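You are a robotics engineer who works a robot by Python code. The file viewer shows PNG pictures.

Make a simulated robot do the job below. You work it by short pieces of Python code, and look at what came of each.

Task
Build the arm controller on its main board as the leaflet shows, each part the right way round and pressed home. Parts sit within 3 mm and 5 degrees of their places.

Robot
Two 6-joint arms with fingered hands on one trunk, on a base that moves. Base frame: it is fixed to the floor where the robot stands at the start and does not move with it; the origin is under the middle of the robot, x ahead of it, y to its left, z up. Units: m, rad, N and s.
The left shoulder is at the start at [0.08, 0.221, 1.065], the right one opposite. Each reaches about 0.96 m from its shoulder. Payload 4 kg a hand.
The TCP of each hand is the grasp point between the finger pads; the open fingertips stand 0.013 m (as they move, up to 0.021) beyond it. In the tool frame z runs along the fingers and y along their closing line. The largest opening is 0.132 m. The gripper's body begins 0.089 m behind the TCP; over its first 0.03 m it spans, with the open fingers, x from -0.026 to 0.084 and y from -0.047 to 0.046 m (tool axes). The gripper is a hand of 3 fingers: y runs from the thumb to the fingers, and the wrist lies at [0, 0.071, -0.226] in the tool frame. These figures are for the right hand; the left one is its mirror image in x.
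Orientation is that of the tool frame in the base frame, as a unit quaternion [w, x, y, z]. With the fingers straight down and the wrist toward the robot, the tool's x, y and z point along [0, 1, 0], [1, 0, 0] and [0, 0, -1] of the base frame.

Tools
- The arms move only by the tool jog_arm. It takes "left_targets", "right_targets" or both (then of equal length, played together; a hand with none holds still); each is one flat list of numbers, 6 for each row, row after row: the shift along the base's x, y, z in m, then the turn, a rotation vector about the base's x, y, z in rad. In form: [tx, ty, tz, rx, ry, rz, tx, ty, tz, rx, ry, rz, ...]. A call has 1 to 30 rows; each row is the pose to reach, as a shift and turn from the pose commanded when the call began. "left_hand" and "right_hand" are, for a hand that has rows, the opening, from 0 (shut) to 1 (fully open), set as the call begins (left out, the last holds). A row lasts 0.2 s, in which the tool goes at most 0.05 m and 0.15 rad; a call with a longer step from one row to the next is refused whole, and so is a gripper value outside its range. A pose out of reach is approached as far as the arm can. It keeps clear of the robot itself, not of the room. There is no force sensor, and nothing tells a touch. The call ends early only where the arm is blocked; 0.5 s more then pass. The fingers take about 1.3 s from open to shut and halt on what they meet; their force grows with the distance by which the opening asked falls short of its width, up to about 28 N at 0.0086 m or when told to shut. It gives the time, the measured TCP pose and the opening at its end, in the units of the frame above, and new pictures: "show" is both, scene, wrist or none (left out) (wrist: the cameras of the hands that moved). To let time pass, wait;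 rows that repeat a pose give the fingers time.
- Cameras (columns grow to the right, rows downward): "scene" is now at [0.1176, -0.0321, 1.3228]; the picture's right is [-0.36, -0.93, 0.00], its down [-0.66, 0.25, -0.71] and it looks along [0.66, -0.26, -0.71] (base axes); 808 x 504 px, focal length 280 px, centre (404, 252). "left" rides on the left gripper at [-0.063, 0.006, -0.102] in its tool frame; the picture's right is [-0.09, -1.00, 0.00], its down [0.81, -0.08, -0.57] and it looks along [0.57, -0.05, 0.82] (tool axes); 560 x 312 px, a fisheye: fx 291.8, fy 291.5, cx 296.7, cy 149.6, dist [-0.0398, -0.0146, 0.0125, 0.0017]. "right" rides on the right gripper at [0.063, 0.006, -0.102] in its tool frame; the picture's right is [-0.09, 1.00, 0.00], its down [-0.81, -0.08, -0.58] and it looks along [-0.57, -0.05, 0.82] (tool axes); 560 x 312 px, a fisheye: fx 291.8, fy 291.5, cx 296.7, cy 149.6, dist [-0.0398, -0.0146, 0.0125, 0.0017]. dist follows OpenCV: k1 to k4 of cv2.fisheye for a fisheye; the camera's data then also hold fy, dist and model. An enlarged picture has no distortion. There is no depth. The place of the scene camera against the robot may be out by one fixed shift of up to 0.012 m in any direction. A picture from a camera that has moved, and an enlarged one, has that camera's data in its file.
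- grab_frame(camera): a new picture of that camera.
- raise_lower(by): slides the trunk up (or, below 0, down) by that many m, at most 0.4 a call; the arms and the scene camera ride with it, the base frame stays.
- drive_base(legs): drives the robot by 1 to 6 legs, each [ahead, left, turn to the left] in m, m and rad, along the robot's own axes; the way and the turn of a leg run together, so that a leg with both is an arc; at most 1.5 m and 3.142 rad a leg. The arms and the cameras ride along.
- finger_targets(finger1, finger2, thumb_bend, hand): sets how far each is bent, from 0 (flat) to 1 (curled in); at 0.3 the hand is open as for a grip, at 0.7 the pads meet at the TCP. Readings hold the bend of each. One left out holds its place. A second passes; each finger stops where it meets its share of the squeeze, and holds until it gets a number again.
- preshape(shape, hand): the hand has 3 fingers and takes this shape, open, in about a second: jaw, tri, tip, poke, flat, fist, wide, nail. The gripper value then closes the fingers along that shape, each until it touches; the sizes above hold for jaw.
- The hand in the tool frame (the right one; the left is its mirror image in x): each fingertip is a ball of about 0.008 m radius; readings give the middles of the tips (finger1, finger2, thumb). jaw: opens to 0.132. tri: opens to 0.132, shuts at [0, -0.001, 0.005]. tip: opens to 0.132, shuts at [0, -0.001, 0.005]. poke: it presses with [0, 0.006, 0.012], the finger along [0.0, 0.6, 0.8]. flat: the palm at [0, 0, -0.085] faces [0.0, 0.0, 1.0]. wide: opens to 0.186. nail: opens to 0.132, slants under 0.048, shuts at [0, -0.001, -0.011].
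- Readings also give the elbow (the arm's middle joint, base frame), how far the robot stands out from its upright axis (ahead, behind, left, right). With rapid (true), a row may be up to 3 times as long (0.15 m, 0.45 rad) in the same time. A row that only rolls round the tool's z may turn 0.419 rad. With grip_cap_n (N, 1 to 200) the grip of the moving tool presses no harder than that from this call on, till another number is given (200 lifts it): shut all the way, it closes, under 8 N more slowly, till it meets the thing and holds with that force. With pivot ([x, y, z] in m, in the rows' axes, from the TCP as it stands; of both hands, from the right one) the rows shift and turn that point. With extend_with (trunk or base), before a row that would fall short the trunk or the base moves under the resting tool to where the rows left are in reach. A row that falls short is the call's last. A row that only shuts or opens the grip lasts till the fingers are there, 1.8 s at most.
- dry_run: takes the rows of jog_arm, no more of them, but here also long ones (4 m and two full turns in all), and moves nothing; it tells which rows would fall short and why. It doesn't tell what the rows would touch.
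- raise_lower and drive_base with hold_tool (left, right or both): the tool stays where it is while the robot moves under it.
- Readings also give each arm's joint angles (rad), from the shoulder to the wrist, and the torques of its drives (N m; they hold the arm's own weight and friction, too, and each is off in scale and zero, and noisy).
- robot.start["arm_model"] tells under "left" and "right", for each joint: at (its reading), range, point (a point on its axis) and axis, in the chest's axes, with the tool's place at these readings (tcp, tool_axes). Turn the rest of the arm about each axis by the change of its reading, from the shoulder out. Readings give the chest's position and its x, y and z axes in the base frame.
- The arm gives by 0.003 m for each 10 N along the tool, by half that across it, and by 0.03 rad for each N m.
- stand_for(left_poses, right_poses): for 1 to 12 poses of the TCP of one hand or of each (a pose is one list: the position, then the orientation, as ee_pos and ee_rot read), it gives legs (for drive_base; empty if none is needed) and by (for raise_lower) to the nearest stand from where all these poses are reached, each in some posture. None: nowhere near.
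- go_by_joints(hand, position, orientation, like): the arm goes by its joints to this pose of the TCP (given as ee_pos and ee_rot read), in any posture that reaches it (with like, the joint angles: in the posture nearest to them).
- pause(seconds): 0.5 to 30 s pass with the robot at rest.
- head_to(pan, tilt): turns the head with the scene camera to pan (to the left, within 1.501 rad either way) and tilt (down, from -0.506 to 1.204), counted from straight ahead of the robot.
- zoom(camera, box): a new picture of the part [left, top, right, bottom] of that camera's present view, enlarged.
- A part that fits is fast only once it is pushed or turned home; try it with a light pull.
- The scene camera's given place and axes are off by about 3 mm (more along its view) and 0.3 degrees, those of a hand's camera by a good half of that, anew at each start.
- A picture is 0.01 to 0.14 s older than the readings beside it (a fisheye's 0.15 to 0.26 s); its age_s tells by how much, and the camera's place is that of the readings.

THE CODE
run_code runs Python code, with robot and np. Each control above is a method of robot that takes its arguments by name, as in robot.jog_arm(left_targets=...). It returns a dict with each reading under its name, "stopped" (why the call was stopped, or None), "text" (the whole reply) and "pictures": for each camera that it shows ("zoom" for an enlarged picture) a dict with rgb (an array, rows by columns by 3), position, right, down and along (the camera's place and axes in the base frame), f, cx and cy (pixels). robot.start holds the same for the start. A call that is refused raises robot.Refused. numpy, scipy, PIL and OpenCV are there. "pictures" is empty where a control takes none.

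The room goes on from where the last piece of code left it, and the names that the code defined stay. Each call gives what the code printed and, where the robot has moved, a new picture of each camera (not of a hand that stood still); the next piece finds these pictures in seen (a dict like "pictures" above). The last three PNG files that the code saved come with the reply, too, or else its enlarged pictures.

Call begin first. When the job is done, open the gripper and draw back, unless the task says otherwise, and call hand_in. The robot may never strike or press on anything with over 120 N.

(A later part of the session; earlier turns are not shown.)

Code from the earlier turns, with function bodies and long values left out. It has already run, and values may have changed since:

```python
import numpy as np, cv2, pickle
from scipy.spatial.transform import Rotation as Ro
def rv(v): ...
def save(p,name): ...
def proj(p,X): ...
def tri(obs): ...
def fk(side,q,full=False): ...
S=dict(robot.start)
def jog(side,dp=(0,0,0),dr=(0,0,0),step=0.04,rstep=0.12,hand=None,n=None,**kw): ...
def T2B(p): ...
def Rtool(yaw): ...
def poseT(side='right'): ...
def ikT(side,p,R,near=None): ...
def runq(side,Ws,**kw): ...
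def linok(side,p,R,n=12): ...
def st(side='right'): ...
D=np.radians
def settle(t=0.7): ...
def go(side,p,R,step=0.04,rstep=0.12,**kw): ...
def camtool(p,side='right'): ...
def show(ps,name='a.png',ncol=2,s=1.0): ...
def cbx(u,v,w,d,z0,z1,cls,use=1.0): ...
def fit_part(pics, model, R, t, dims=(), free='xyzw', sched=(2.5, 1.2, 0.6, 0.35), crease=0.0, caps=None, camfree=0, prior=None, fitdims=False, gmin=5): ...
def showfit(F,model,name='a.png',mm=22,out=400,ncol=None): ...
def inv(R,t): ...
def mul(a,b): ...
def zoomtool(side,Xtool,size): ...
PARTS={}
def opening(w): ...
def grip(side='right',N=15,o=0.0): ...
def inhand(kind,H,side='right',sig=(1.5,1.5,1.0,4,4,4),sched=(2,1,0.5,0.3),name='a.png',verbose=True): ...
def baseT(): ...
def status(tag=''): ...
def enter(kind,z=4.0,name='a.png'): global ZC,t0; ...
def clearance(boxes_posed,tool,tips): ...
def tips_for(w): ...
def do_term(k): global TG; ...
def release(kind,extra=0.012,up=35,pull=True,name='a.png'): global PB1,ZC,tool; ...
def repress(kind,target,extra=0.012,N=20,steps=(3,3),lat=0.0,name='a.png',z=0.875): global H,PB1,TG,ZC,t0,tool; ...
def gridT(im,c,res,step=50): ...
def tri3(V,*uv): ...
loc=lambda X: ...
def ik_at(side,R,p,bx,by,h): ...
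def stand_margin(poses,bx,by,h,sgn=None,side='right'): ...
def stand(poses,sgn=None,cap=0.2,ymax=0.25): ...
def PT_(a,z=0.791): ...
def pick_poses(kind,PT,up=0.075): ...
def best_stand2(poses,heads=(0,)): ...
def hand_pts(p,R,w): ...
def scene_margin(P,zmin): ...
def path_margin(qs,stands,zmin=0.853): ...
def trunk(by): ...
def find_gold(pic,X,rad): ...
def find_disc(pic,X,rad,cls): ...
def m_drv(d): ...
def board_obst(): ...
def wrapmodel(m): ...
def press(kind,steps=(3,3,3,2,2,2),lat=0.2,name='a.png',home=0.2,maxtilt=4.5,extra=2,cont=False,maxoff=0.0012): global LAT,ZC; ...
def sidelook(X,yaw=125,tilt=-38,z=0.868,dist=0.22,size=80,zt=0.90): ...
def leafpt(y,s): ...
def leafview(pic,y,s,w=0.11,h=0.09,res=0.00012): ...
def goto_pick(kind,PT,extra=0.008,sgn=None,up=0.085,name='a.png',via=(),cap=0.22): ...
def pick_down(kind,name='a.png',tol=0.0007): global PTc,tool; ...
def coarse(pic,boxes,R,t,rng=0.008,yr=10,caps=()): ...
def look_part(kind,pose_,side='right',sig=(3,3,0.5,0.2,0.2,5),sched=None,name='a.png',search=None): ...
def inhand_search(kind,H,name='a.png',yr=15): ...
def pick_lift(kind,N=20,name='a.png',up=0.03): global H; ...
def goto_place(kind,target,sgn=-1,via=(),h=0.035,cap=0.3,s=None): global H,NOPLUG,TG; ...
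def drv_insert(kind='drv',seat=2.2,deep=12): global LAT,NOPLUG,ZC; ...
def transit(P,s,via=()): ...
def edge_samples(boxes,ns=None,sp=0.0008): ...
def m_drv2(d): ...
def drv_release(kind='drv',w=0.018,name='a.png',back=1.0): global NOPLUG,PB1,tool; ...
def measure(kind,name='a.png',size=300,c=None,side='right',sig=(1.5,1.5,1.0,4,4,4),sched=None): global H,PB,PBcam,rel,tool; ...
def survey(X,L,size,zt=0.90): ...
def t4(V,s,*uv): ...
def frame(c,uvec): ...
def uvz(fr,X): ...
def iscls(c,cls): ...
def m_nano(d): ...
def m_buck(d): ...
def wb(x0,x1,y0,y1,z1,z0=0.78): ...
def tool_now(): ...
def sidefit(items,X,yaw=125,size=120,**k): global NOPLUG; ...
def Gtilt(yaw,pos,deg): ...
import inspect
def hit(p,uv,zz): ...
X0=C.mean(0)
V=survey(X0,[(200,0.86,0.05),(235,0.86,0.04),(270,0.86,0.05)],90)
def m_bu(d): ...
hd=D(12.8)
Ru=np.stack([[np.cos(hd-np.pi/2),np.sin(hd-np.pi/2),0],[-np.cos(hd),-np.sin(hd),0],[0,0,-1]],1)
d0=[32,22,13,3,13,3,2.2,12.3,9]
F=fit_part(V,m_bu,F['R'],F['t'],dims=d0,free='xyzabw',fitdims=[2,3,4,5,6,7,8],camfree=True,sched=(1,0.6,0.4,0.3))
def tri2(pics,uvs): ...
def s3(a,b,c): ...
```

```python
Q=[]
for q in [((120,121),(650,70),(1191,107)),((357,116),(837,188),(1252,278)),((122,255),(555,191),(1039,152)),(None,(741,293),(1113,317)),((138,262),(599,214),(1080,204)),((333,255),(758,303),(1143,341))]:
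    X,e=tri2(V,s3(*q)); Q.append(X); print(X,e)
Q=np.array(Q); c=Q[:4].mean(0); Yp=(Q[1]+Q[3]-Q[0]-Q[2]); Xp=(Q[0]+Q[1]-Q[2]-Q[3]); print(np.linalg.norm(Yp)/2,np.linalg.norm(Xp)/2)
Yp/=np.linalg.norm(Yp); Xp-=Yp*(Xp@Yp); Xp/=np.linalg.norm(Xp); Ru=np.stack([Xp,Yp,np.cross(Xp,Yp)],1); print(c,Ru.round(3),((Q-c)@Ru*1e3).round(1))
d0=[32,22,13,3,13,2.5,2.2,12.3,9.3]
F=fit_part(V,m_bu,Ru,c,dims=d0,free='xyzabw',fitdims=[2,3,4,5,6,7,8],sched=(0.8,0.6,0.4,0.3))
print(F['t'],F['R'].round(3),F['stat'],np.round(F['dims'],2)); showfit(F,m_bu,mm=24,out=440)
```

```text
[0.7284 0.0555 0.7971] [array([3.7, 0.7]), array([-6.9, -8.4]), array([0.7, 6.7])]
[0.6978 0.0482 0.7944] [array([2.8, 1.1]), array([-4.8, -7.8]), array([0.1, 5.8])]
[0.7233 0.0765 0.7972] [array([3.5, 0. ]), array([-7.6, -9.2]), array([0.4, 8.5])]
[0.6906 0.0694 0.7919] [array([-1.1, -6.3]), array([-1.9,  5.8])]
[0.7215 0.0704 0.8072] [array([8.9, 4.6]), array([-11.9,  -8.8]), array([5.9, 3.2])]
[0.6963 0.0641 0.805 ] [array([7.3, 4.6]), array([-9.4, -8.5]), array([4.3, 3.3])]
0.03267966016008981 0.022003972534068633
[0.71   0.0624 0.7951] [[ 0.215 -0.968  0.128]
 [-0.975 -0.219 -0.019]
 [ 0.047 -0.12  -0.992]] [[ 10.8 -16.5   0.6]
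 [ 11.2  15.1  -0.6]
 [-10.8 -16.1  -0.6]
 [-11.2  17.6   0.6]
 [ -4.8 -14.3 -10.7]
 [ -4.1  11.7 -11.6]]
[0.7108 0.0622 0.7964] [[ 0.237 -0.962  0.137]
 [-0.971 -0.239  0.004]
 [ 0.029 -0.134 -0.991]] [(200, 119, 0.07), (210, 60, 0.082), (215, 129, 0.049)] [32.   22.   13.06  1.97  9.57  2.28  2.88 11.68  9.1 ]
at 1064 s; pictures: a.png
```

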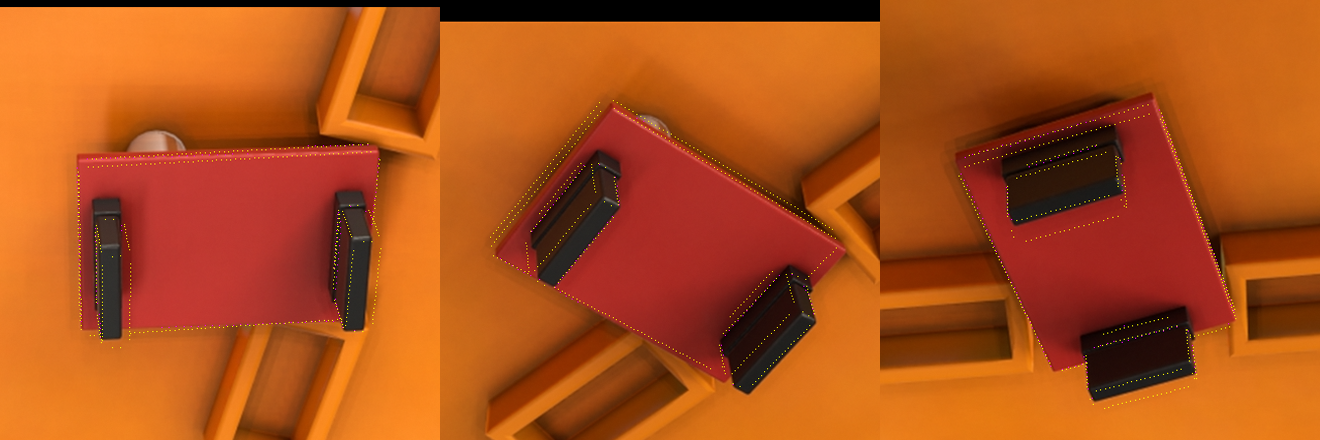

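```python
PU=(rv(np.array([0,0,0.]))@Ro.from_matrix(np.array([[0.245,-0.966,0.07],[-0.969,-0.246,-0.03],[0.046,-0.06,-0.997]])).as_matrix(),np.array([0.7106,0.0623,0.7967]))
GL=(np.eye(3),np.array([0,0,-0.0117]))     # left tool in part frame
GR=(np.array([[0,-1,0],[-1,0,0],[0,0,-1.]]),np.array([-0.0005,0.002,0.0060]))
def armpts(side,q,s):
    p,R,pts=fk(side,q,True); pts=np.array(pts); return p+s,R,pts+s
def hpts(side,p,R,w=0.02):
    return hand_pts(p,R@np.diag([-1 if side=='left' else 1,1,1]),w)
res=[]
for by in (-0.1,0.0,0.08,0.16):
  for h in (1.28,1.36,1.44):
    s=np.array([0.2,by,h])
    for X in (0.58,0.66):
      for Y in (0.0,0.08):
        for az in (-120,-105,-90,-75,-60):
          for el in (-15,0,15):
            Z=np.array([np.cos(D(el))*np.cos(D(az)),np.cos(D(el))*np.sin(D(az)),np.sin(D(el))]); a=np.cross([0,0,1],Z); a/=np.linalg.norm(a); b=np.cross(Z,a)
            for ro in range(0,360,30):
                Xp=a*np.cos(D(ro))+b*np.sin(D(ro)); P=(np.stack([Xp,np.cross(Z,Xp),Z],1),np.array([X,Y,0.95]))
                Tl=mul(P,GL); ql,ml=ik_at('left',Tl[0],Tl[1],*s)
                if ml<0.1: continue
                Tr=mul(P,GR); qr,mr=ik_at('right',Tr[0],Tr[1],*s)
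                if mr<0.1: continue
                zl=min(hpts('left',Tl[1],Tl[0])[:,2].min(),armpts('left',ql,s)[2][3:,2].min()-0.06); zr=min(hpts('right',Tr[1],Tr[0])[:,2].min(),armpts('right',qr,s)[2][3:,2].min()-0.06)
                res.append((min(ml,mr,-ql[5]-0.2,-qr[5]-0.2),by,h,X,Y,az,el,ro,zl,zr,ql,qr))
res.sort(key=lambda r:-r[0]); print(len(res))
for r in res[:25]: print(np.round(r[:10],2),r[10].round(1),r[11].round(1))
```

```text
2090
[  0.77   0.     1.44   0.66   0.08 -75.     0.    30.     0.88   0.86] [ 0.3 -0.2  0.   1.7  1.  -1.2 -2. ] [-0.2  0.1  0.   1.1  2.1 -1.2  2.2]
[  0.74  -0.1    1.44   0.66   0.08 -60.    15.    30.     0.86   0.89] [ 0.6 -0.2  0.   1.6  1.3 -1.2 -2.3] [-0.4  0.3  0.   1.   1.8 -1.2  2.3]
[  0.74   0.     1.44   0.66   0.   -90.     0.    30.     0.88   0.86] [ 0.  -0.1  0.   1.6  1.  -1.3 -2.1] [ 0.  -0.1  0.   1.3  2.1 -1.2  2.2]
[  0.74   0.08   1.44   0.66   0.08 -90.     0.    30.     0.88   0.86] [ 0.  -0.1  0.   1.6  1.  -1.3 -2.1] [ 0.  -0.1  0.   1.3  2.1 -1.2  2.2]
[  0.74   0.     1.44   0.58   0.   -90.     0.    30.     0.88   0.86] [ 0.1 -0.3  0.   1.8  1.  -1.3 -2.1] [ 0.  -0.3  0.   1.5  2.1 -1.2  2.2]
[  0.74   0.08   1.44   0.58   0.08 -90.     0.    30.     0.88   0.86] [ 0.1 -0.3  0.   1.8  1.  -1.3 -2.1] [ 0.  -0.3  0.   1.5  2.1 -1.2  2.2]
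[  0.74  -0.1    1.44   0.66   0.   -75.     0.    30.     0.88   0.86] [ 0.3 -0.2  0.   1.7  1.  -1.3 -2.1] [-0.2  0.1  0.   1.1  2.1 -1.2  2.2]
[   0.73    0.08    1.44    0.58    0.   -105.      0.     30.      0.88    0.86] [-0.2 -0.1  0.   1.6  1.  -1.3 -2.1] [ 0.3 -0.4  0.   1.6  2.1 -1.2  2.2]
[   0.73    0.16    1.44    0.58    0.08 -105.      0.     30.      0.88    0.86] [-0.2 -0.1  0.   1.6  1.  -1.3 -2.1] [ 0.3 -0.4  0.   1.6  2.1 -1.2  2.2]
[   0.71    0.08    1.44    0.66    0.   -105.      0.     30.      0.88    0.86] [-0.2  0.1  0.   1.4  1.  -1.3 -2.1] [ 0.2 -0.2  0.   1.4  2.1 -1.1  2.1]
[   0.71    0.16    1.44    0.66    0.08 -105.      0.     30.      0.88    0.86] [-0.2  0.1  0.   1.4  1.  -1.3 -2.1] [ 0.2 -0.2  0.   1.4  2.1 -1.1  2.1]
[  0.7    0.     1.44   0.58   0.   -90.    15.    30.     0.86   0.89] [ 0.1 -0.2  0.   1.6  1.3 -1.2 -2.3] [ 0.  -0.3  0.   1.7  1.8 -1.1  2.3]
[  0.7    0.08   1.44   0.58   0.08 -90.    15.    30.     0.86   0.89] [ 0.1 -0.2  0.   1.6  1.3 -1.2 -2.3] [ 0.  -0.3  0.   1.7  1.8 -1.1  2.3]
[   0.7     0.08    1.44    0.66    0.   -105.     15.     30.      0.86    0.89] [-0.1  0.2  0.   1.1  1.3 -1.3 -2.3] [ 0.3 -0.3  0.   1.7  1.8 -1.   2.3]
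[   0.7     0.16    1.44    0.66    0.08 -105.     15.     30.      0.86    0.89] [-0.1  0.2  0.   1.1  1.3 -1.3 -2.3] [ 0.3 -0.3  0.   1.7  1.8 -1.   2.3]
[   0.69    0.08    1.44    0.58    0.   -105.     15.     30.      0.86    0.89] [-0.2 -0.1  0.   1.4  1.3 -1.3 -2.3] [ 0.4 -0.5  0.   1.8  1.8 -1.1  2.3]
[   0.69    0.16    1.44    0.58    0.08 -105.     15.     30.      0.86    0.89] [-0.2 -0.1  0.   1.4  1.3 -1.3 -2.3] [ 0.4 -0.5  0.   1.8  1.8 -1.1  2.3]
[   0.69    0.16    1.44    0.58    0.   -120.      0.     30.      0.88    0.86] [-0.4  0.1  0.   1.4  1.  -1.3 -2.1] [ 0.7 -0.5  0.   1.6  2.1 -1.3  2.2]
[   0.68    0.16    1.44    0.66    0.   -120.      0.     30.      0.88    0.86] [-0.3  0.3  0.   1.1  1.  -1.3 -2.2] [ 0.5 -0.3  0.   1.5  2.2 -1.1  2.1]
[  0.68  -0.1    1.44   0.66   0.   -75.    15.    30.     0.86   0.89] [ 0.4 -0.2  0.   1.5  1.3 -1.3 -2.3] [-0.2  0.1  0.   1.4  1.8 -1.1  2.3]
[  0.68   0.     1.44   0.58   0.08 -75.     0.    30.     0.88   0.86] [ 0.4 -0.4  0.   1.9  1.  -1.3 -2.1] [-0.2 -0.1  0.   1.3  2.1 -1.2  2.2]
[   0.68    0.08    1.28    0.66    0.   -105.      0.     60.      0.85    0.82] [-0.1  0.   0.   1.9  1.1 -1.2 -2.2] [ 0.2 -0.2  0.   1.9  2.2 -1.2  2. ]
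[   0.68    0.16    1.28    0.66    0.08 -105.      0.     60.      0.85    0.82] [-0.1  0.   0.   1.9  1.1 -1.2 -2.2] [ 0.2 -0.2  0.   1.9  2.2 -1.2  2. ]
[  0.67  -0.1    1.44   0.66   0.   -60.    15.    30.     0.86   0.89] [ 0.3 -0.3  0.   1.6  1.3 -1.  -2.2] [-0.2  0.2  0.   1.1  1.7 -1.3  2.3]
[  0.67   0.     1.44   0.66   0.   -90.    15.    30.     0.86   0.89] [ 0.1 -0.   0.   1.4  1.3 -1.2 -2.2] [ 0.  -0.1  0.   1.6  1.8 -1.   2.3]
at 1064 s; pictures: none, as the robot has not moved
```

```python
def HO(X,Y,z,az,el,ro):
    Z=np.array([np.cos(D(el))*np.cos(D(az)),np.cos(D(el))*np.sin(D(az)),np.sin(D(el))]); a=np.cross([0,0,1],Z); a/=np.linalg.norm(a); b=np.cross(Z,a)
    Xp=a*np.cos(D(ro))+b*np.sin(D(ro)); return (np.stack([Xp,np.cross(Z,Xp),Z],1),np.array([X,Y,z]))
TL=mul(PU,GL); print(TL)
for by in (-0.2,-0.12,-0.04,0.04,0.12,0.2):
    for h in (1.40,1.44,1.48):
        s=np.array([0.2,by,h]); o=[ik_at('left',TL[0],TL[1]+[0,0,k],*s) for k in(0,0.1)]
        P=HO(0.66,0.10,0.95,np.degrees(np.arctan2(0.1-by,0.46))-90,15,30); a=mul(P,GL); b=mul(P,GR)
        print(by,h,[(None if q is None else q.round(1),round(m,2)) for q,m in o],round(ik_at('left',a[0],a[1],*s)[1],2),round(ik_at('right',b[0],b[1],*s)[1],2))
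```

```text
(array([[ 0.2443, -0.9672,  0.0698],
       [-0.9686, -0.2469, -0.0299],
       [ 0.0461, -0.0603, -0.9971]]), array([0.7098, 0.0626, 0.8084]))
-0.2 1.4 [(array([ 0.1, -0.1,  0. ,  1.8, -0.1, -0.9, -2.9]), np.float64(0.06)), (array([ 0.1, -0. ,  0. ,  2. , -0.1, -1.2, -3. ]), np.float64(0.03))] 0.52 0.78
-0.2 1.44 [(array([ 0.1, -0.1,  0. ,  1.7, -0.1, -0.8, -2.9]), np.float64(0.08)), (array([ 0.1, -0.1,  0. ,  1.9, -0.1, -1.1, -3. ]), np.float64(0.04))] 0.56 0.47
-0.2 1.48 [(array([ 0.1, -0.1,  0. ,  1.5, -0.1, -0.7, -2.9]), np.float64(0.1)), (array([ 0.1, -0.1,  0. ,  1.8, -0.1, -1. , -2.9]), np.float64(0.06))] 0.56 -9
-0.12 1.4 [(array([-0.1, -0.1,  0. ,  1.8, -0.3, -1. , -2.7]), np.float64(0.33)), (array([-0.1, -0. ,  0. ,  2. , -0.2, -1.3, -2.8]), np.float64(0.25))] 0.57 0.63
-0.12 1.44 [(array([-0.1, -0.1,  0. ,  1.7, -0.3, -0.9, -2.6]), np.float64(0.38)), (array([-0.1, -0.1,  0. ,  1.9, -0.3, -1.1, -2.7]), np.float64(0.28))] 0.61 0.78
-0.12 1.48 [(array([-0.1, -0.1,  0. ,  1.5, -0.3, -0.8, -2.6]), np.float64(0.43)), (array([-0.1, -0.1,  0. ,  1.8, -0.3, -1. , -2.7]), np.float64(0.32))] 0.58 0.76
-0.04 1.4 [(array([-0.4, -0. ,  0. ,  1.7, -0.4, -1.1, -2.4]), np.float64(0.57)), (array([-0.4,  0. ,  0. ,  2. , -0.4, -1.3, -2.6]), np.float64(0.45))] 0.63 0.56
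-0.04 1.44 [(array([-0.4, -0. ,  0. ,  1.6, -0.5, -0.9, -2.4]), np.float64(0.63)), (array([-0.4, -0. ,  0. ,  1.9, -0.4, -1.2, -2.5]), np.float64(0.49))] 0.67 0.71
-0.04 1.48 [(array([-0.4, -0. ,  0. ,  1.5, -0.5, -0.8, -2.3]), np.float64(0.7)), (array([-0.4, -0. ,  0. ,  1.8, -0.4, -1.1, -2.5]), np.float64(0.54))] 0.6 0.86
0.04 1.4 [(array([-0.5,  0.1,  0. ,  1.6, -0.5, -1.1, -2.2]), np.float64(0.76)), (array([-0.5,  0.1,  0. ,  1.9, -0.5, -1.4, -2.4]), np.float64(0.61))] 0.7 0.54
0.04 1.44 [(array([-0.5,  0.1,  0. ,  1.5, -0.6, -1. , -2.2]), np.float64(0.83)), (array([-0.5,  0.1,  0. ,  1.8, -0.5, -1.3, -2.3]), np.float64(0.67))] 0.74 0.68
0.04 1.48 [(array([-0.5,  0.1,  0. ,  1.4, -0.6, -0.9, -2.1]), np.float64(0.92)), (array([-0.5,  0.1,  0. ,  1.7, -0.5, -1.2, -2.3]), np.float64(0.73))] 0.61 0.82
0.12 1.4 [(array([-0.7,  0.2,  0. ,  1.5, -0.6, -1.2, -2.1]), np.float64(0.82)), (array([-0.7,  0.2,  0. ,  1.7, -0.6, -1.4, -2.2]), np.float64(0.59))] 0.75 0.53
0.12 1.44 [(array([-0.7,  0.2,  0. ,  1.3, -0.7, -1.1, -2. ]), np.float64(0.92)), (array([-0.7,  0.2,  0. ,  1.6, -0.6, -1.3, -2.2]), np.float64(0.68))] 0.75 0.67
0.12 1.48 [(array([-0.7,  0.2,  0. ,  1.2, -0.7, -1. , -1.9]), np.float64(1.02)), (array([-0.7,  0.2,  0. ,  1.5, -0.6, -1.2, -2.1]), np.float64(0.78))] 0.62 0.8
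0.2 1.4 [(array([-0.8,  0.3,  0. ,  1.2, -0.7, -1.2, -1.9]), np.float64(0.8)), (array([-0.8,  0.4,  0. ,  1.5, -0.6, -1.4, -2.1]), np.float64(0.57))] 0.78 0.53
0.2 1.44 [(array([-0.8,  0.4,  0. ,  1.1, -0.7, -1.1, -1.8]), np.float64(0.9)), (array([-0.8,  0.3,  0. ,  1.4, -0.6, -1.3, -2. ]), np.float64(0.66))] 0.73 0.66
0.2 1.48 [(array([-0.8,  0.4,  0. ,  0.9, -0.8, -1. , -1.7]), np.float64(0.86)), (array([-0.8,  0.3,  0. ,  1.3, -0.7, -1.3, -2. ]), np.float64(0.75))] 0.58 0.79
at 1064 s; pictures: none, as the robot has not moved
```

```python
SH=np.array([0.2,0.04,1.44]); PH=HO(0.66,0.10,0.95,-82.6,15,30)
TRh=mul(PH,GR); TLh=mul(PH,GL); Wr=(TRh[0],TRh[1]+PH[0][:,2]*0.24)
print(Wr[1],ik_at('right',*Wr,*SH))
p,R=poseT(); go('right',[p[0]-0.03,p[1],0.95],R,step=0.025)
transit(Wr,SH); settle(); st()
s=np.r_[baseT()[:2],S['chest position'][2]]
q0=np.array(S['left_joint angles']); qt,m=ik_at('left',TL[0],TL[1]+[-0.02,0,0.12],*s); print(qt,m)
W=[np.array([1.0,0.1,0,2.4,-0.3,-1.4,-1.0]),np.array([0.2,0.1,0,2.35,-0.5,-1.5,-2.3]),np.array([-0.35,0.1,0,2.15,-0.5,-1.5,-2.3]),qt]
for qa,qb in zip([q0]+W[:-1],W):
    for t in (0.25,0.5,0.75,1):
        p,R,pts=armpts('left',qa+(qb-qa)*t,s); P=hpts('left',p,R,0.03); print(p.round(2),'zmin %.2f'%P[:,2].min(),'Ymin %.2f'%P[:,1].min(),'elbow',pts[3].round(2),'marg %.2f'%scene_margin(P,0.85))
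```

```text
[ 0.6891 -0.1354  1.0151] (array([ 0.458 ,  0.115 ,  0.    ,  1.4675,  1.6833, -1.5603,  2.582 ]), np.float64(0.41997571664435673))
path arm 0 0.069
right T [ 0.6947 -0.1344  1.0129] yaw -164.60 tilt 75.11 q [0.459, 0.113, 0.0, 1.466, 1.688, -1.557, 2.578] w 0.0656 t 1073.2
[-0.5677  0.0411  0.      1.8803 -0.5121 -1.3502 -2.3428] 0.6569010454479958
[0.4  0.75 1.2 ] zmin 1.12 Ymin 0.51 elbow [0.28 0.25 1.06] marg 0.27
[0.47 0.74 1.22] zmin 1.15 Ymin 0.51 elbow [0.29 0.28 1.06] marg 0.30
[0.53 0.73 1.24] zmin 1.16 Ymin 0.50 elbow [0.3  0.3  1.07] marg 0.31
[0.58 0.71 1.26] zmin 1.18 Ymin 0.48 elbow [0.32 0.32 1.07] marg 0.33
[0.65 0.63 1.22] zmin 1.16 Ymin 0.44 elbow [0.33 0.31 1.07] marg 0.31
[0.7  0.55 1.19] zmin 1.16 Ymin 0.38 elbow [0.34 0.3  1.07] marg 0.31
[0.73 0.47 1.15] zmin 1.13 Ymin 0.33 elbow [0.35 0.29 1.07] marg 0.28
[0.73 0.4  1.13] zmin 1.10 Ymin 0.27 elbow [0.35 0.28 1.07] marg 0.25
[0.75 0.34 1.11] zmin 1.08 Ymin 0.23 elbow [0.35 0.27 1.07] marg 0.23
[0.75 0.27 1.09] zmin 1.06 Ymin 0.19 elbow [0.35 0.26 1.07] marg 0.21
[0.75 0.21 1.07] zmin 1.04 Ymin 0.14 elbow [0.35 0.24 1.07] marg 0.19
[0.74 0.14 1.05] zmin 1.02 Ymin 0.09 elbow [0.35 0.23 1.07] marg 0.17
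[0.73 0.12 1.02] zmin 0.99 Ymin 0.06 elbow [0.34 0.23 1.07] marg 0.14
[0.72 0.1  0.99] zmin 0.96 Ymin 0.04 elbow [0.34 0.23 1.07] marg 0.11
[0.71 0.08 0.96] zmin 0.93 Ymin 0.01 elbow [0.33 0.23 1.07] marg 0.08
[0.69 0.06 0.93] zmin 0.90 Ymin -0.01 elbow [0.32 0.23 1.07] marg 0.05
at 1073 s; pictures: scene, right, left
```

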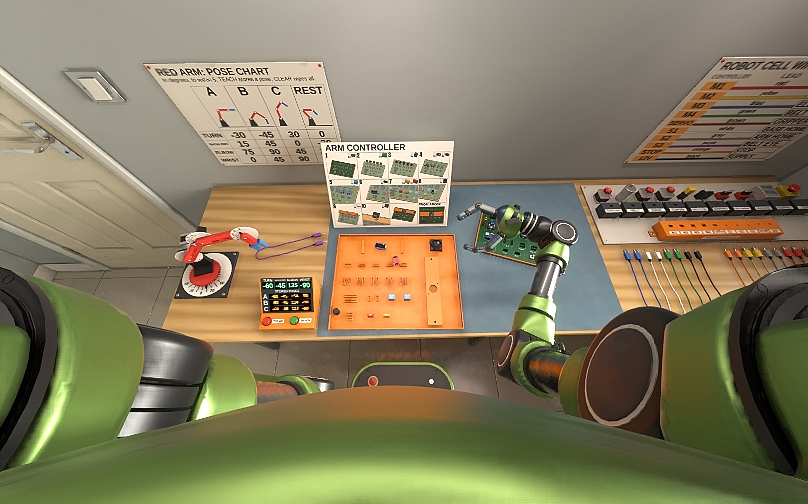

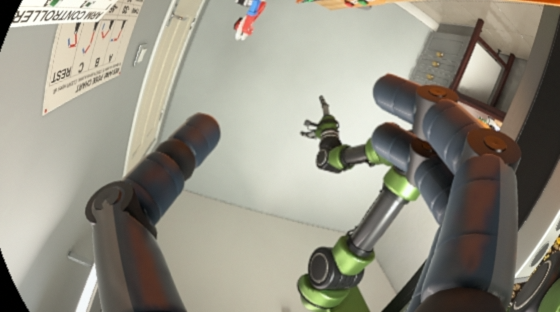

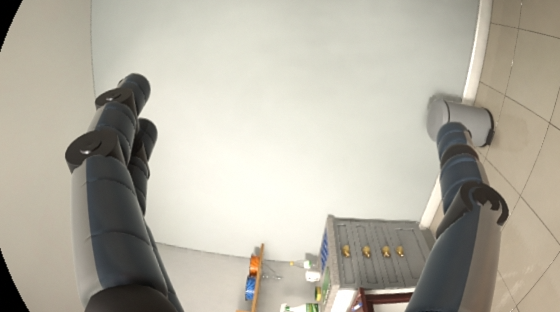

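```python
QPARK=q0.copy(); WL=W
print(runq('left',W,left_hand=opening(0.044))); settle(); st('left')
go('left',TL[1]+[0,0,0.04],TL[0],step=0.02); settle(); st('left')
def m_buu(d): return [cbx(0,0,32,22,0,1.6,'red'),cbx(13,0,2.8,13,-2.3,0,'black',0.5),cbx(-13,0,2.8,13,-2.3,0,'black',0.5),cbx(13,0,2.3,12,-8.5,-2.3,'black',0.5),cbx(-13,0,2.3,12,-8.5,-2.3,'black',0.5)]
PARTS['bucku']=dict(model=m_buu,dims=[],mid=-0.002,size=120,width=0.029,G=GL,mm=28)
PUc,toolL,F=look_part('bucku',PU,side='left',sig=(3,3,1.5,3,3,5))
```

```text
True
left T [0.6951 0.0633 0.9259] yaw -165.53 tilt 4.30 q [-0.567, 0.044, 0.0, 1.876, -0.518, -1.351, -2.344] w 0.0439 t 1084.9
left T [0.709  0.0622 0.8499] yaw -165.52 tilt 4.48 q [-0.548, 0.049, 0.0, 1.646, -0.539, -1.143, -2.239] w 0.0439 t 1086.8
part T [0.7102 0.0631 0.7979] [ -75.1    4.6 -175.5] [(235, 194, 0.054)] | tool-grasp mm [ -3.71  -2.96 -41.1 ] deg [ 0.1  7.2 -1.1]
at 1087 s; pictures: scene, left, a.png
```

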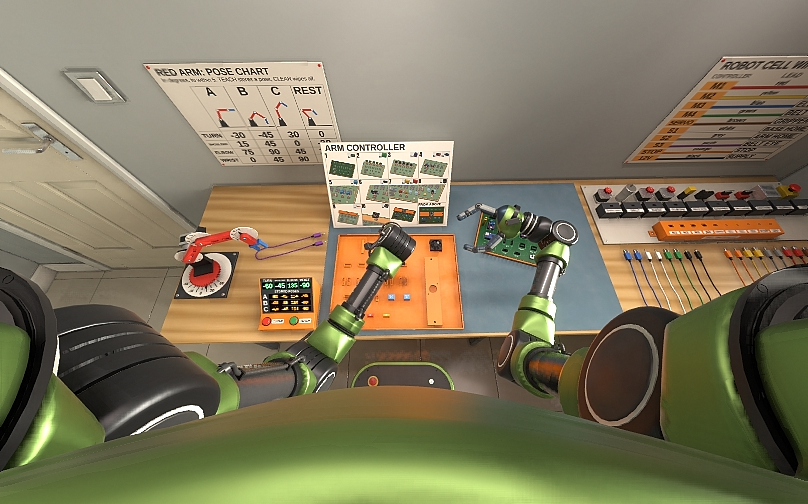

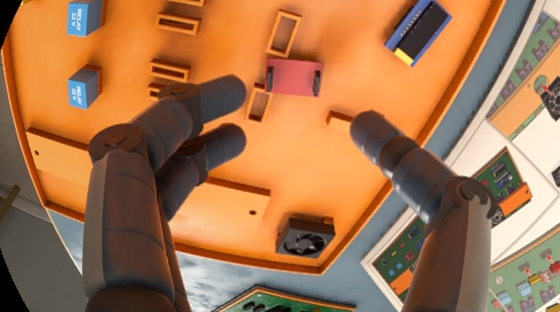

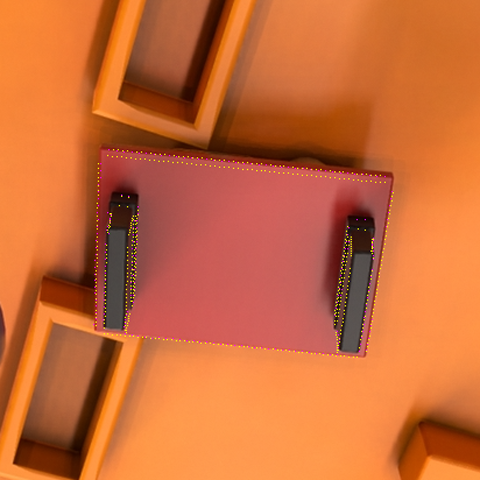

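```python
hd=D(14.6); Ru=np.stack([[np.cos(hd-np.pi/2),np.sin(hd-np.pi/2),0],[-np.cos(hd),-np.sin(hd),0],[0,0,-1]],1); Ru=rv(Ru[:,0]*D(4.5))@Ru; print(Ru.round(3))
PU=(Ru,np.array([0.7104,0.0626,0.7971])); TL=mul(PU,GL)
go('left',TL[1]+[0,0,0.014],TL[0],step=0.015); settle(); go('left',TL[1],TL[0],step=0.006); settle(); st('left'); print(TL[1])
PUc,toolL,F=look_part('bucku',PU,side='left',sig=(3,3,1.5,1,1,5),sched=(1,))
def tipdraw(side,size=200,name='b.png',part=None):
    pic=camtool(zoomtool(side,np.array([0,0,0.005]),size),side); im=pic['rgb'].astype(np.uint8).copy()
    for tp in np.array(S[side+'_fingertips']):
        uv=proj(pic,tp); r=0.008*pic['f']/np.linalg.norm(tp-pic['position']); cv2.circle(im,(int(round(uv[0])),int(round(uv[1]))),int(round(r)),(0,255,0),1)
    save(im,name); return pic
pl=tipdraw('left')
```

```text
[[ 0.252 -0.965  0.076]
 [-0.968 -0.251  0.02 ]
 [-0.    -0.078 -0.997]]
left T [0.7115 0.0599 0.8074] yaw -165.59 tilt 4.24 q [-0.571, 0.075, 0.0, 1.492, -0.623, -1.065, -2.154] w 0.0439 t 1090.0
[0.7095 0.0624 0.8088]
part T [0.7095 0.0634 0.796 ] [ -75.4    2.7 -175.9] [(233, 165, 0.058)] | tool-grasp mm [ 0.5  -1.9  -1.03] deg [0.1 2.9 0.2]
at 1090 s; pictures: scene, left, a.png, b.png
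```

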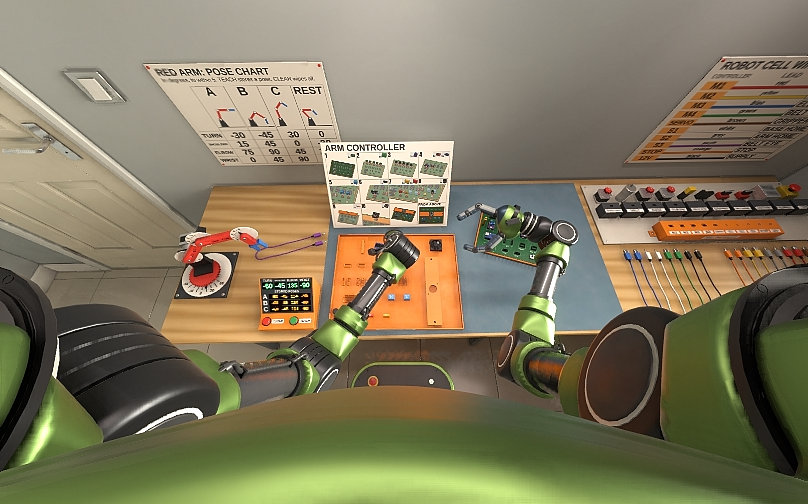

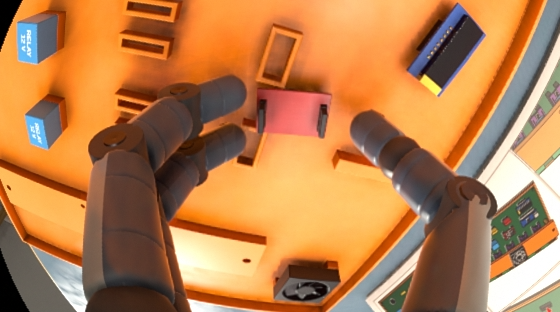

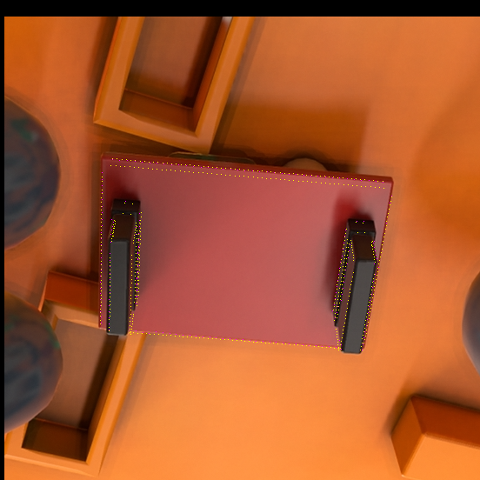

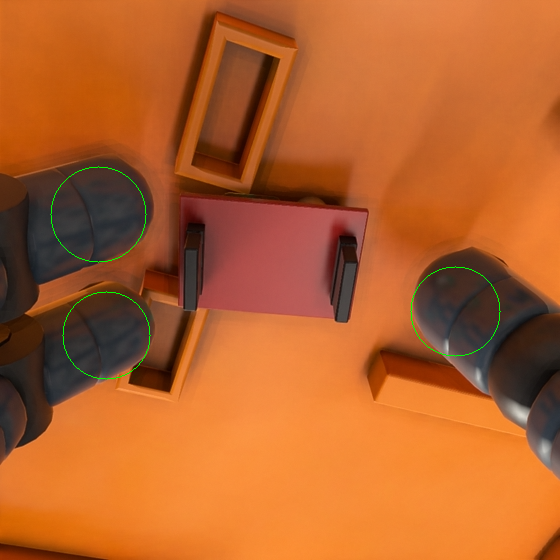

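```python
jog('left',T2B(PU[0]@np.array([0,2.6,0.7])*1e-3)); settle()
PUc,toolL,F=look_part('bucku',PUc,side='left',sig=(3,3,1.5,1,1,5),sched=(1,),name=None)
HL=mul(inv(*toolL),PUc)
grip('left',N=8); settle(1.0); print(S['left_fingertips'])
HL,F=inhand('bucku',HL,side='left'); pl=tipdraw('left')
```

```text
part T [0.7106 0.0632 0.7959] [ -75.5    4.1 -176.3] [(243, 199, 0.055)] | tool-grasp mm [0.49 1.37 1.37] deg [-0.1  4.3  0.6]
grip w 0.0284 [[-0.0121, 0.0209, 0.0047], [0.0115, 0.0241, 0.0057], [0.0003, -0.0202, 0.0026]]
[[-0.0121, 0.0209, 0.0047], [0.0115, 0.0241, 0.0057], [0.0003, -0.0202, 0.0026]]
in hand mm [-1.35  0.3   9.92] rot(tool axes) [ 7.01 -4.56  1.98] sd [0.31 0.13 0.58 1.49 0.68 0.75] [(185, 97, 0.015)]
at 1095 s; pictures: scene, left, a.png, b.png
```

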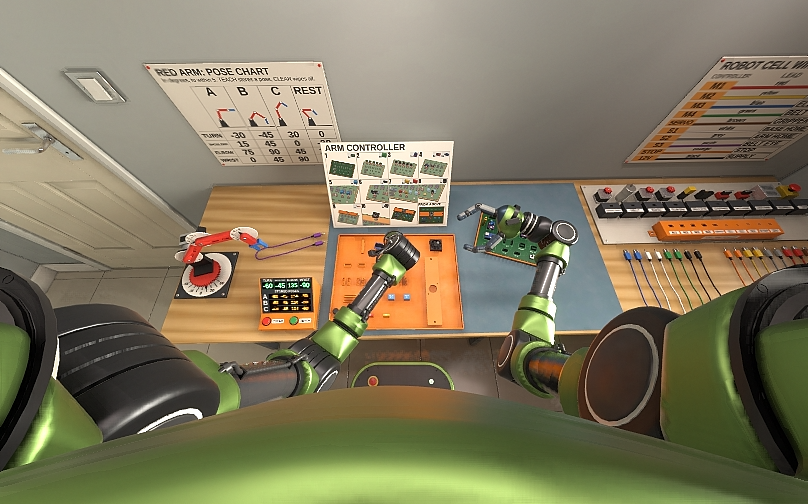

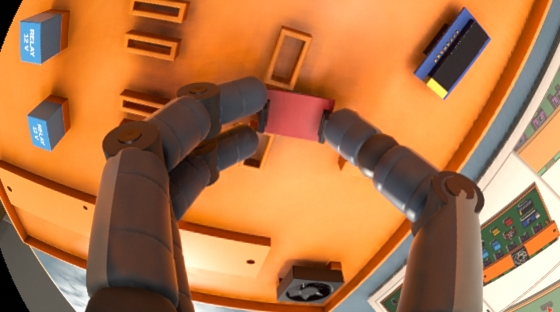

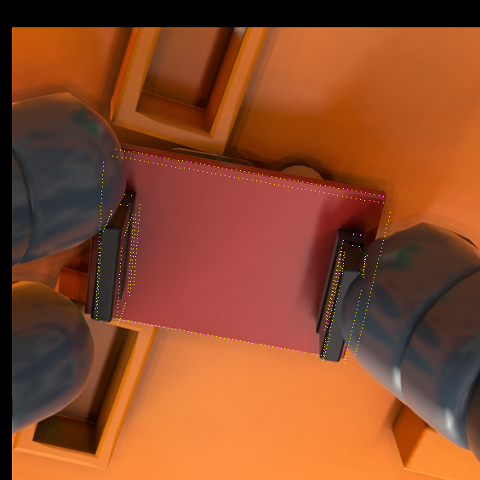

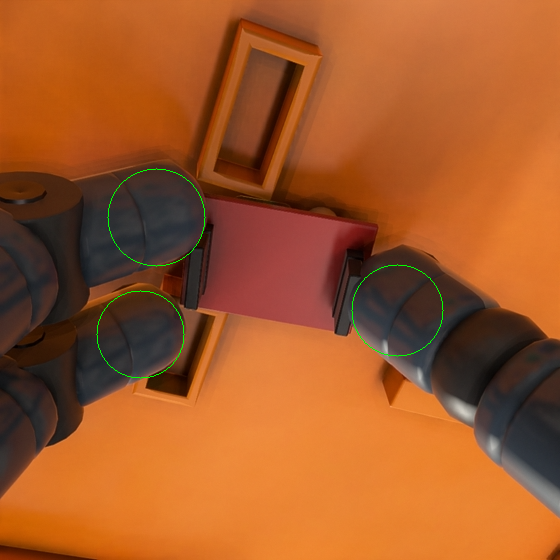

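```python
jog('left',hand=opening(0.040),grip_cap_n=200); settle(1.0)
jog('left',T2B(PU[0]@np.array([-0.8,-0.8,-2.6])*1e-3)); settle()
PUc,toolL,F=look_part('bucku',PUc,side='left',sig=(3,3,1.5,3,1,5),name='a.png'); pl=tipdraw('left')
print((mul(inv(*toolL),PUc)[1]*1e3).round(2))
```

```text
part T [0.7088 0.0625 0.7968] [ -79.3    4.  -175.9] [(244, 192, 0.037)] | tool-grasp mm [-1.23 -1.55 -2.3 ] deg [-4.4  3.8  0.4]
[ 0.17  1.74 14.03]
at 1098 s; pictures: scene, left, a.png, b.png
```

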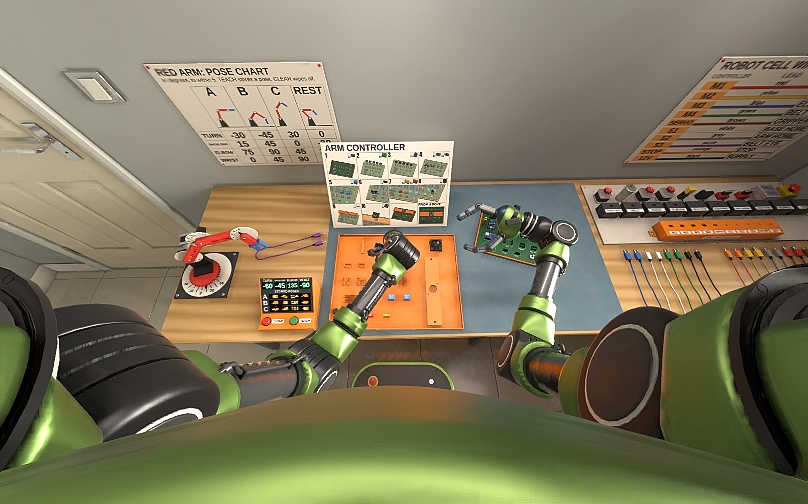

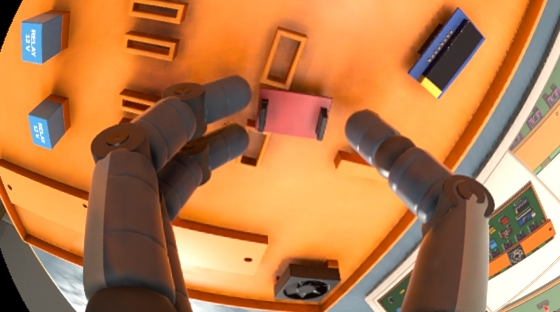

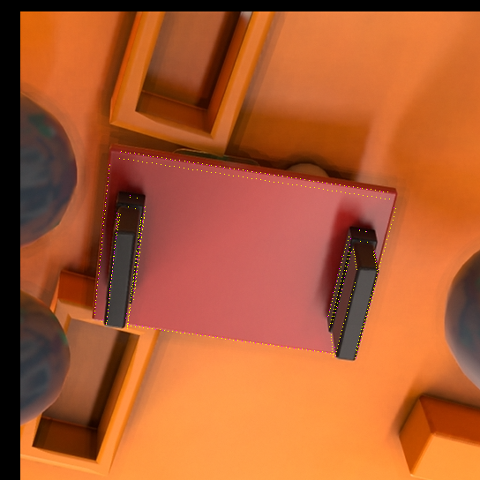

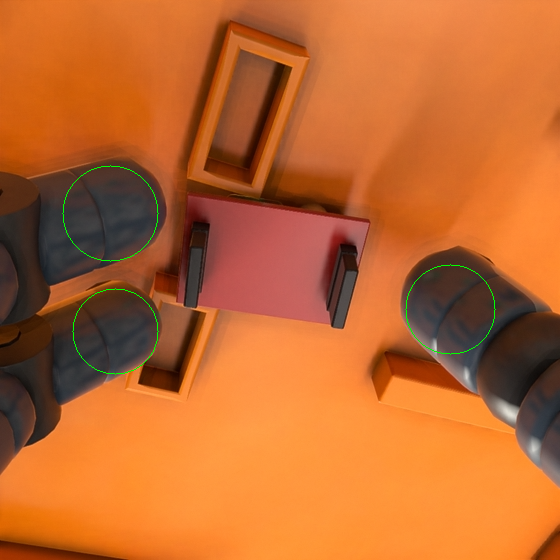

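```python
jog('left',T2B(toolL[0]@np.array([0.6,2.2,0.4])*1e-3),T2B([0,0,D(-4.0)]),n=2); settle()
PUc,toolL,F=look_part('bucku',PUc,side='left',sig=(3,3,1.5,3,1,5),name=None); HL=mul(inv(*toolL),PUc); print((HL[1]*1e3).round(2))
grip('left',N=7); settle(1.0); print(S['left_fingertips'])
HL,F=inhand('bucku',HL,side='left',sig=(2,2,2,8,8,8),sched=(2.5,2,1.5,1,0.5,0.3)); pl=tipdraw('left')
```

```text
part T [0.7078 0.062  0.7976] [ -79.     4.4 -175.4] [(234, 164, 0.059)] | tool-grasp mm [ 0.08  0.09 -0.76] deg [-0.1  4.5  0.3]
[-1.06 -0.04 12.41]
grip w 0.023 [[-0.0122, 0.0193, 0.0057], [0.0122, 0.0194, 0.0051], [0.0001, -0.0185, 0.0035]]
[[-0.0122, 0.0193, 0.0057], [0.0122, 0.0194, 0.0051], [0.0001, -0.0185, 0.0035]]
in hand mm [-1.4   1.56 12.59] rot(tool axes) [ 8.57 -4.97 -1.61] sd [0.31 0.08 0.6  0.84 0.62 0.52] [(151, 122, 0.026)]
at 1103 s; pictures: scene, left, a.png, b.png
```

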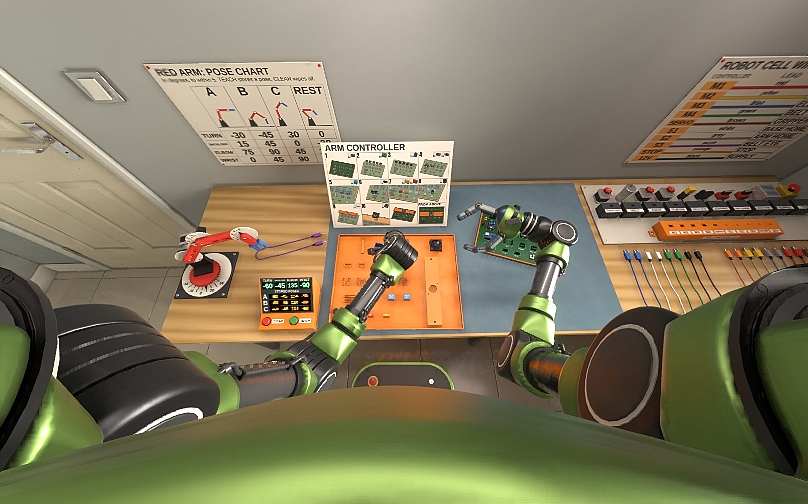

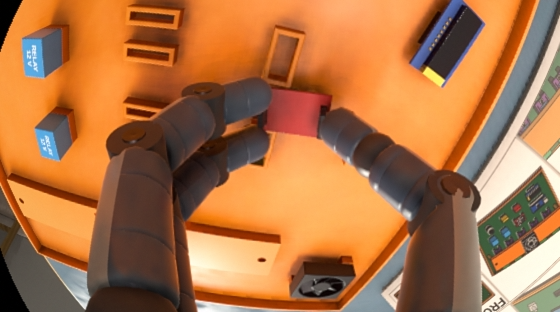

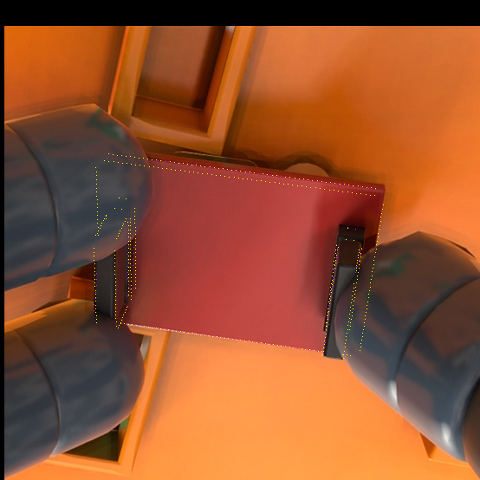

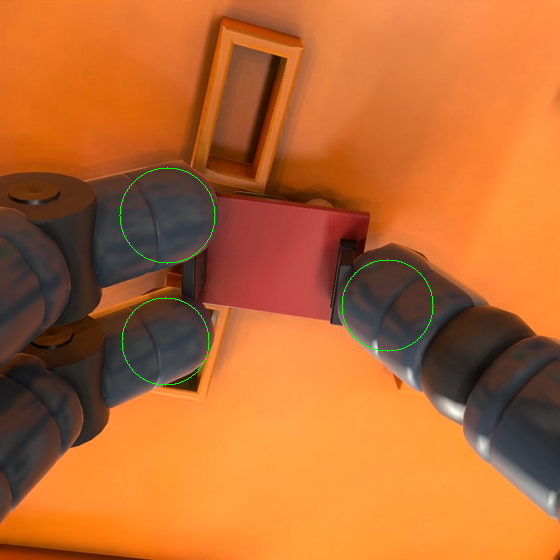

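```python
jog('left',[0,0,0.007],step=0.002); settle(1.0)
HL,F=inhand('bucku',HL,side='left',sig=(2,2,2,8,8,8),name=None); print(S['left_fingertips'])
for k in range(2):
    settle(6); HL,F=inhand('bucku',HL,side='left',sig=(2,2,2,8,8,8)); print(S['left_fingertips'])
```

```text
in hand mm [-1.52  1.83 12.54] rot(tool axes) [ 8.17 -5.4  -1.18] sd [0.28 0.07 0.56 0.75 0.59 0.48] [(161, 124, 0.026)]
[[-0.0122, 0.0193, 0.0057], [0.0122, 0.0194, 0.0051], [0.0001, -0.0185, 0.0035]]
in hand mm [-1.61  1.6  12.54] rot(tool axes) [ 8.   -5.57 -1.53] sd [0.28 0.07 0.55 0.99 0.58 0.56] [(161, 122, 0.031)]
[[-0.0122, 0.0193, 0.0057], [0.0122, 0.0194, 0.0051], [0.0004, -0.0186, 0.0039]]
in hand mm [-1.76  1.6  12.17] rot(tool axes) [ 7.98 -5.77 -1.53] sd [0.34 0.08 0.68 0.85 0.66 0.55] [(163, 118, 0.032)]
[[-0.0122, 0.0193, 0.0057], [0.0122, 0.0194, 0.0051], [0.0004, -0.0186, 0.0039]]
at 1117 s; pictures: scene, left, a.png
```

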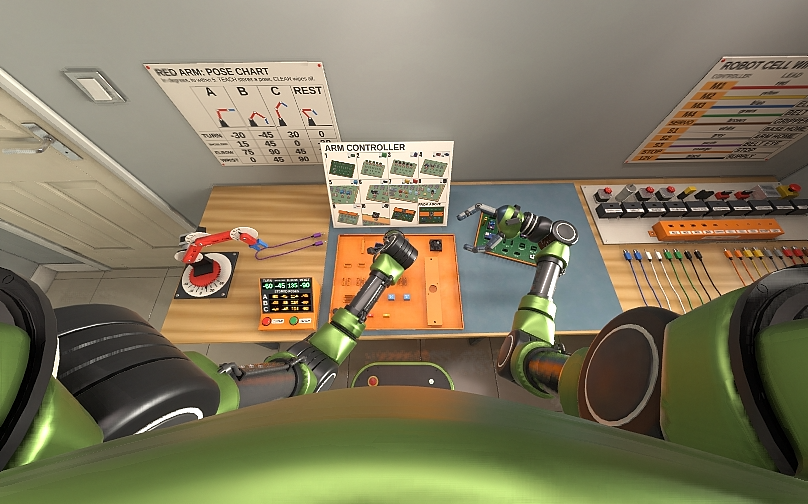

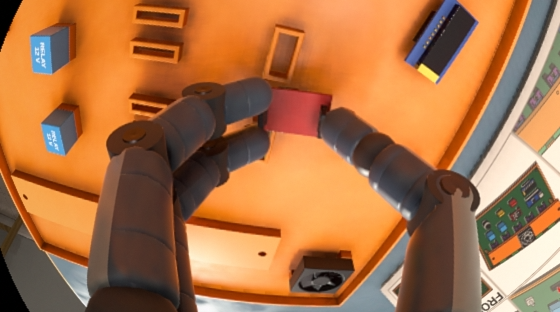

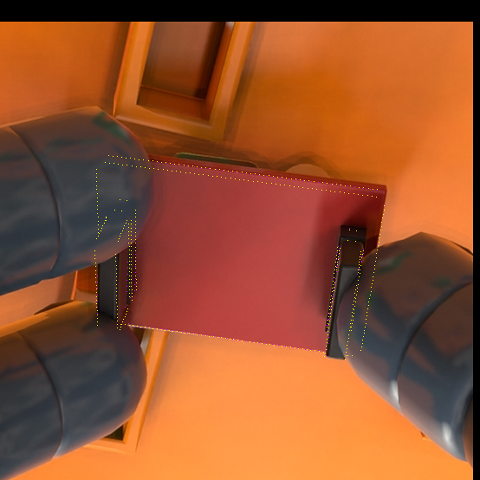

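```python
HL=(rv(np.radians([8,-2.5,-1.4])),np.array([-0.0008,0.002,0.012]))
PH=HO(0.66,0.10,0.95,-82.6,15,30); TLh=mul(PH,inv(*HL)); print(ik_at('left',*TLh,*SH))
p,R=poseT('left'); go('left',[p[0]-0.01,p[1]+0.01,0.88],R,step=0.008); 
p0,R0=poseT('left'); w=Ro.from_matrix(TLh[0]@R0.T).as_rotvec(); print(np.degrees(np.linalg.norm(w)),linok('left',TLh[1],TLh[0]))
for t in np.linspace(0,1,7):
    p=p0+(TLh[1]-p0)*t; R=rv(w*t)@R0; q,m=ikT('left',p,R); pts=armpts('left',q,SH)[2]; print(p.round(3),hpts('left',p,R)[:,2].min().round(3),pts[3:].round(2).tolist(),round(m,2))
_,F=inhand('bucku',HL,side='left',sig=(2,2,2,8,8,8),name=None)
```

```text
(array([ 0.2314, -0.0344,  0.    ,  1.2494,  1.4501, -1.2977, -2.4097]), np.float64(0.5922562549928925))
123.2334413868929 0.5773738423862822
[0.697 0.072 0.879] 0.85 [[0.32, 0.24, 1.07], [0.41, 0.18, 1.05], [0.61, 0.06, 1.1], [0.65, 0.07, 1.05]] 0.66
[0.691 0.078 0.89 ] 0.862 [[0.31, 0.25, 1.06], [0.42, 0.21, 1.06], [0.63, 0.13, 1.12], [0.67, 0.12, 1.06]] 0.62
[0.685 0.085 0.901] 0.877 [[0.3, 0.26, 1.06], [0.42, 0.24, 1.05], [0.64, 0.2, 1.11], [0.68, 0.18, 1.05]] 0.6
[0.679 0.091 0.912] 0.886 [[0.3, 0.26, 1.06], [0.42, 0.26, 1.04], [0.65, 0.26, 1.07], [0.68, 0.23, 1.02]] 0.58
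[0.673 0.098 0.923] 0.861 [[0.3, 0.26, 1.06], [0.41, 0.28, 1.03], [0.64, 0.31, 1.03], [0.67, 0.26, 0.98]] 0.58
[0.667 0.104 0.933] 0.845 [[0.3, 0.27, 1.06], [0.4, 0.29, 1.01], [0.63, 0.34, 0.97], [0.65, 0.28, 0.94]] 0.58
[0.661 0.111 0.944] 0.841 [[0.3, 0.27, 1.06], [0.39, 0.29, 0.99], [0.6, 0.34, 0.91], [0.63, 0.28, 0.9]] 0.6
in hand mm [-1.5   1.59 12.73] rot(tool axes) [ 7.51 -5.29 -1.17] sd [0.26 0.07 0.51 0.97 0.56 0.55] [(161, 125, 0.032)]
at 1120 s; pictures: scene, left, 1732_zoom.png
```

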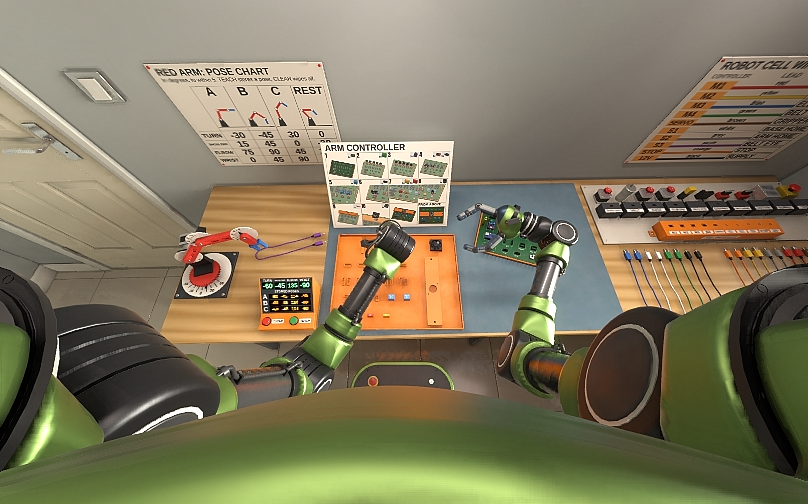

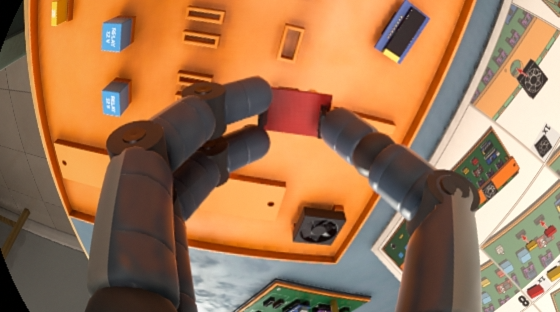

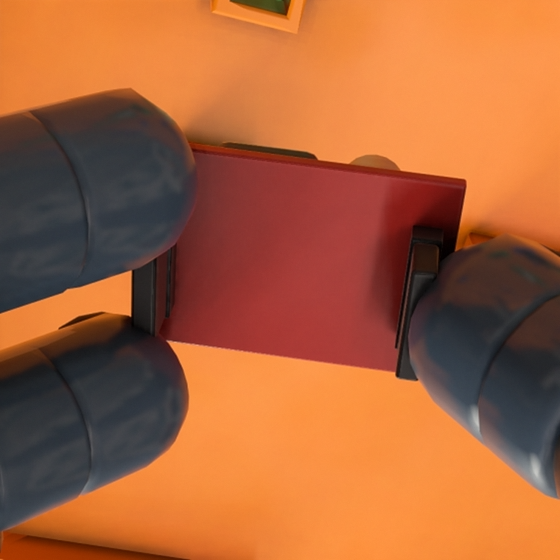

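```python
PH=HO(0.66,0.03,0.975,-90,5,30); TLh=mul(PH,inv(*HL)); TRh=mul(PH,GR); print(ik_at('left',*TLh,*SH),ik_at('right',*TRh,*SH),linok('left',TLh[1],TLh[0]))
q,m=ikT('left',TLh[1],TLh[0]); print(armpts('left',q,SH)[2][3:].round(2), hpts('left',TLh[1],TLh[0])[:,2].min())
q,m=ikT('right',TRh[1],TRh[0]); print(armpts('right',q,SH)[2][3:].round(2), hpts('right',TRh[1],TRh[0])[:,2].min())
jog('right',T2B([0,-0.04,0]),hand=opening(0.040))
p0,R0=poseT('left'); w=Ro.from_matrix(TLh[0]@R0.T).as_rotvec()
for t in (0.5,1.0):
    go('left',p0+(TLh[1]-p0)*t+[0,0,0.02*(t<1)],rv(w*t)@R0,rstep=0.05); settle()
    _,F=inhand('bucku',HL,side='left',sig=(2,2,2,8,8,8),name='a.png'); print(S['left_fingertips'])
```

```text
(array([ 0.0427, -0.0422,  0.    ,  1.4685,  1.2289, -1.2449, -2.184 ]), np.float64(0.7622215717446601)) (array([ 0.0709, -0.1238,  0.    ,  1.5013,  1.9668, -1.1124,  2.3137]), np.float64(0.688246161568816)) 0.6458542826151734
[[0.3  0.26 1.06]
 [0.4  0.27 1.01]
 [0.63 0.28 0.98]
 [0.65 0.21 0.96]] 0.8796235082360391
[[ 0.27 -0.18  1.06]
 [ 0.37 -0.19  1.01]
 [ 0.59 -0.2   0.96]
 [ 0.63 -0.15  0.98]] 0.8922547495795478
in hand mm [-1.77  1.4  13.06] rot(tool axes) [ 5.88 -5.7  -0.32] sd [0.26 0.07 0.48 1.08 1.04 0.55] [(167, 88, 0.033)]
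[[-0.0122, 0.0193, 0.0057], [0.0122, 0.0194, 0.0051], [0.0004, -0.0186, 0.0039]]
in hand mm [-1.69  1.32 13.21] rot(tool axes) [ 7.24 -4.17 -0.82] sd [0.26 0.07 0.52 0.78 0.59 0.49] [(162, 135, 0.022)]
[[-0.0122, 0.0193, 0.0057], [0.0122, 0.0194, 0.0051], [0.0004, -0.0186, 0.0039]]
at 1131 s; pictures: scene, right, left, a.png
```

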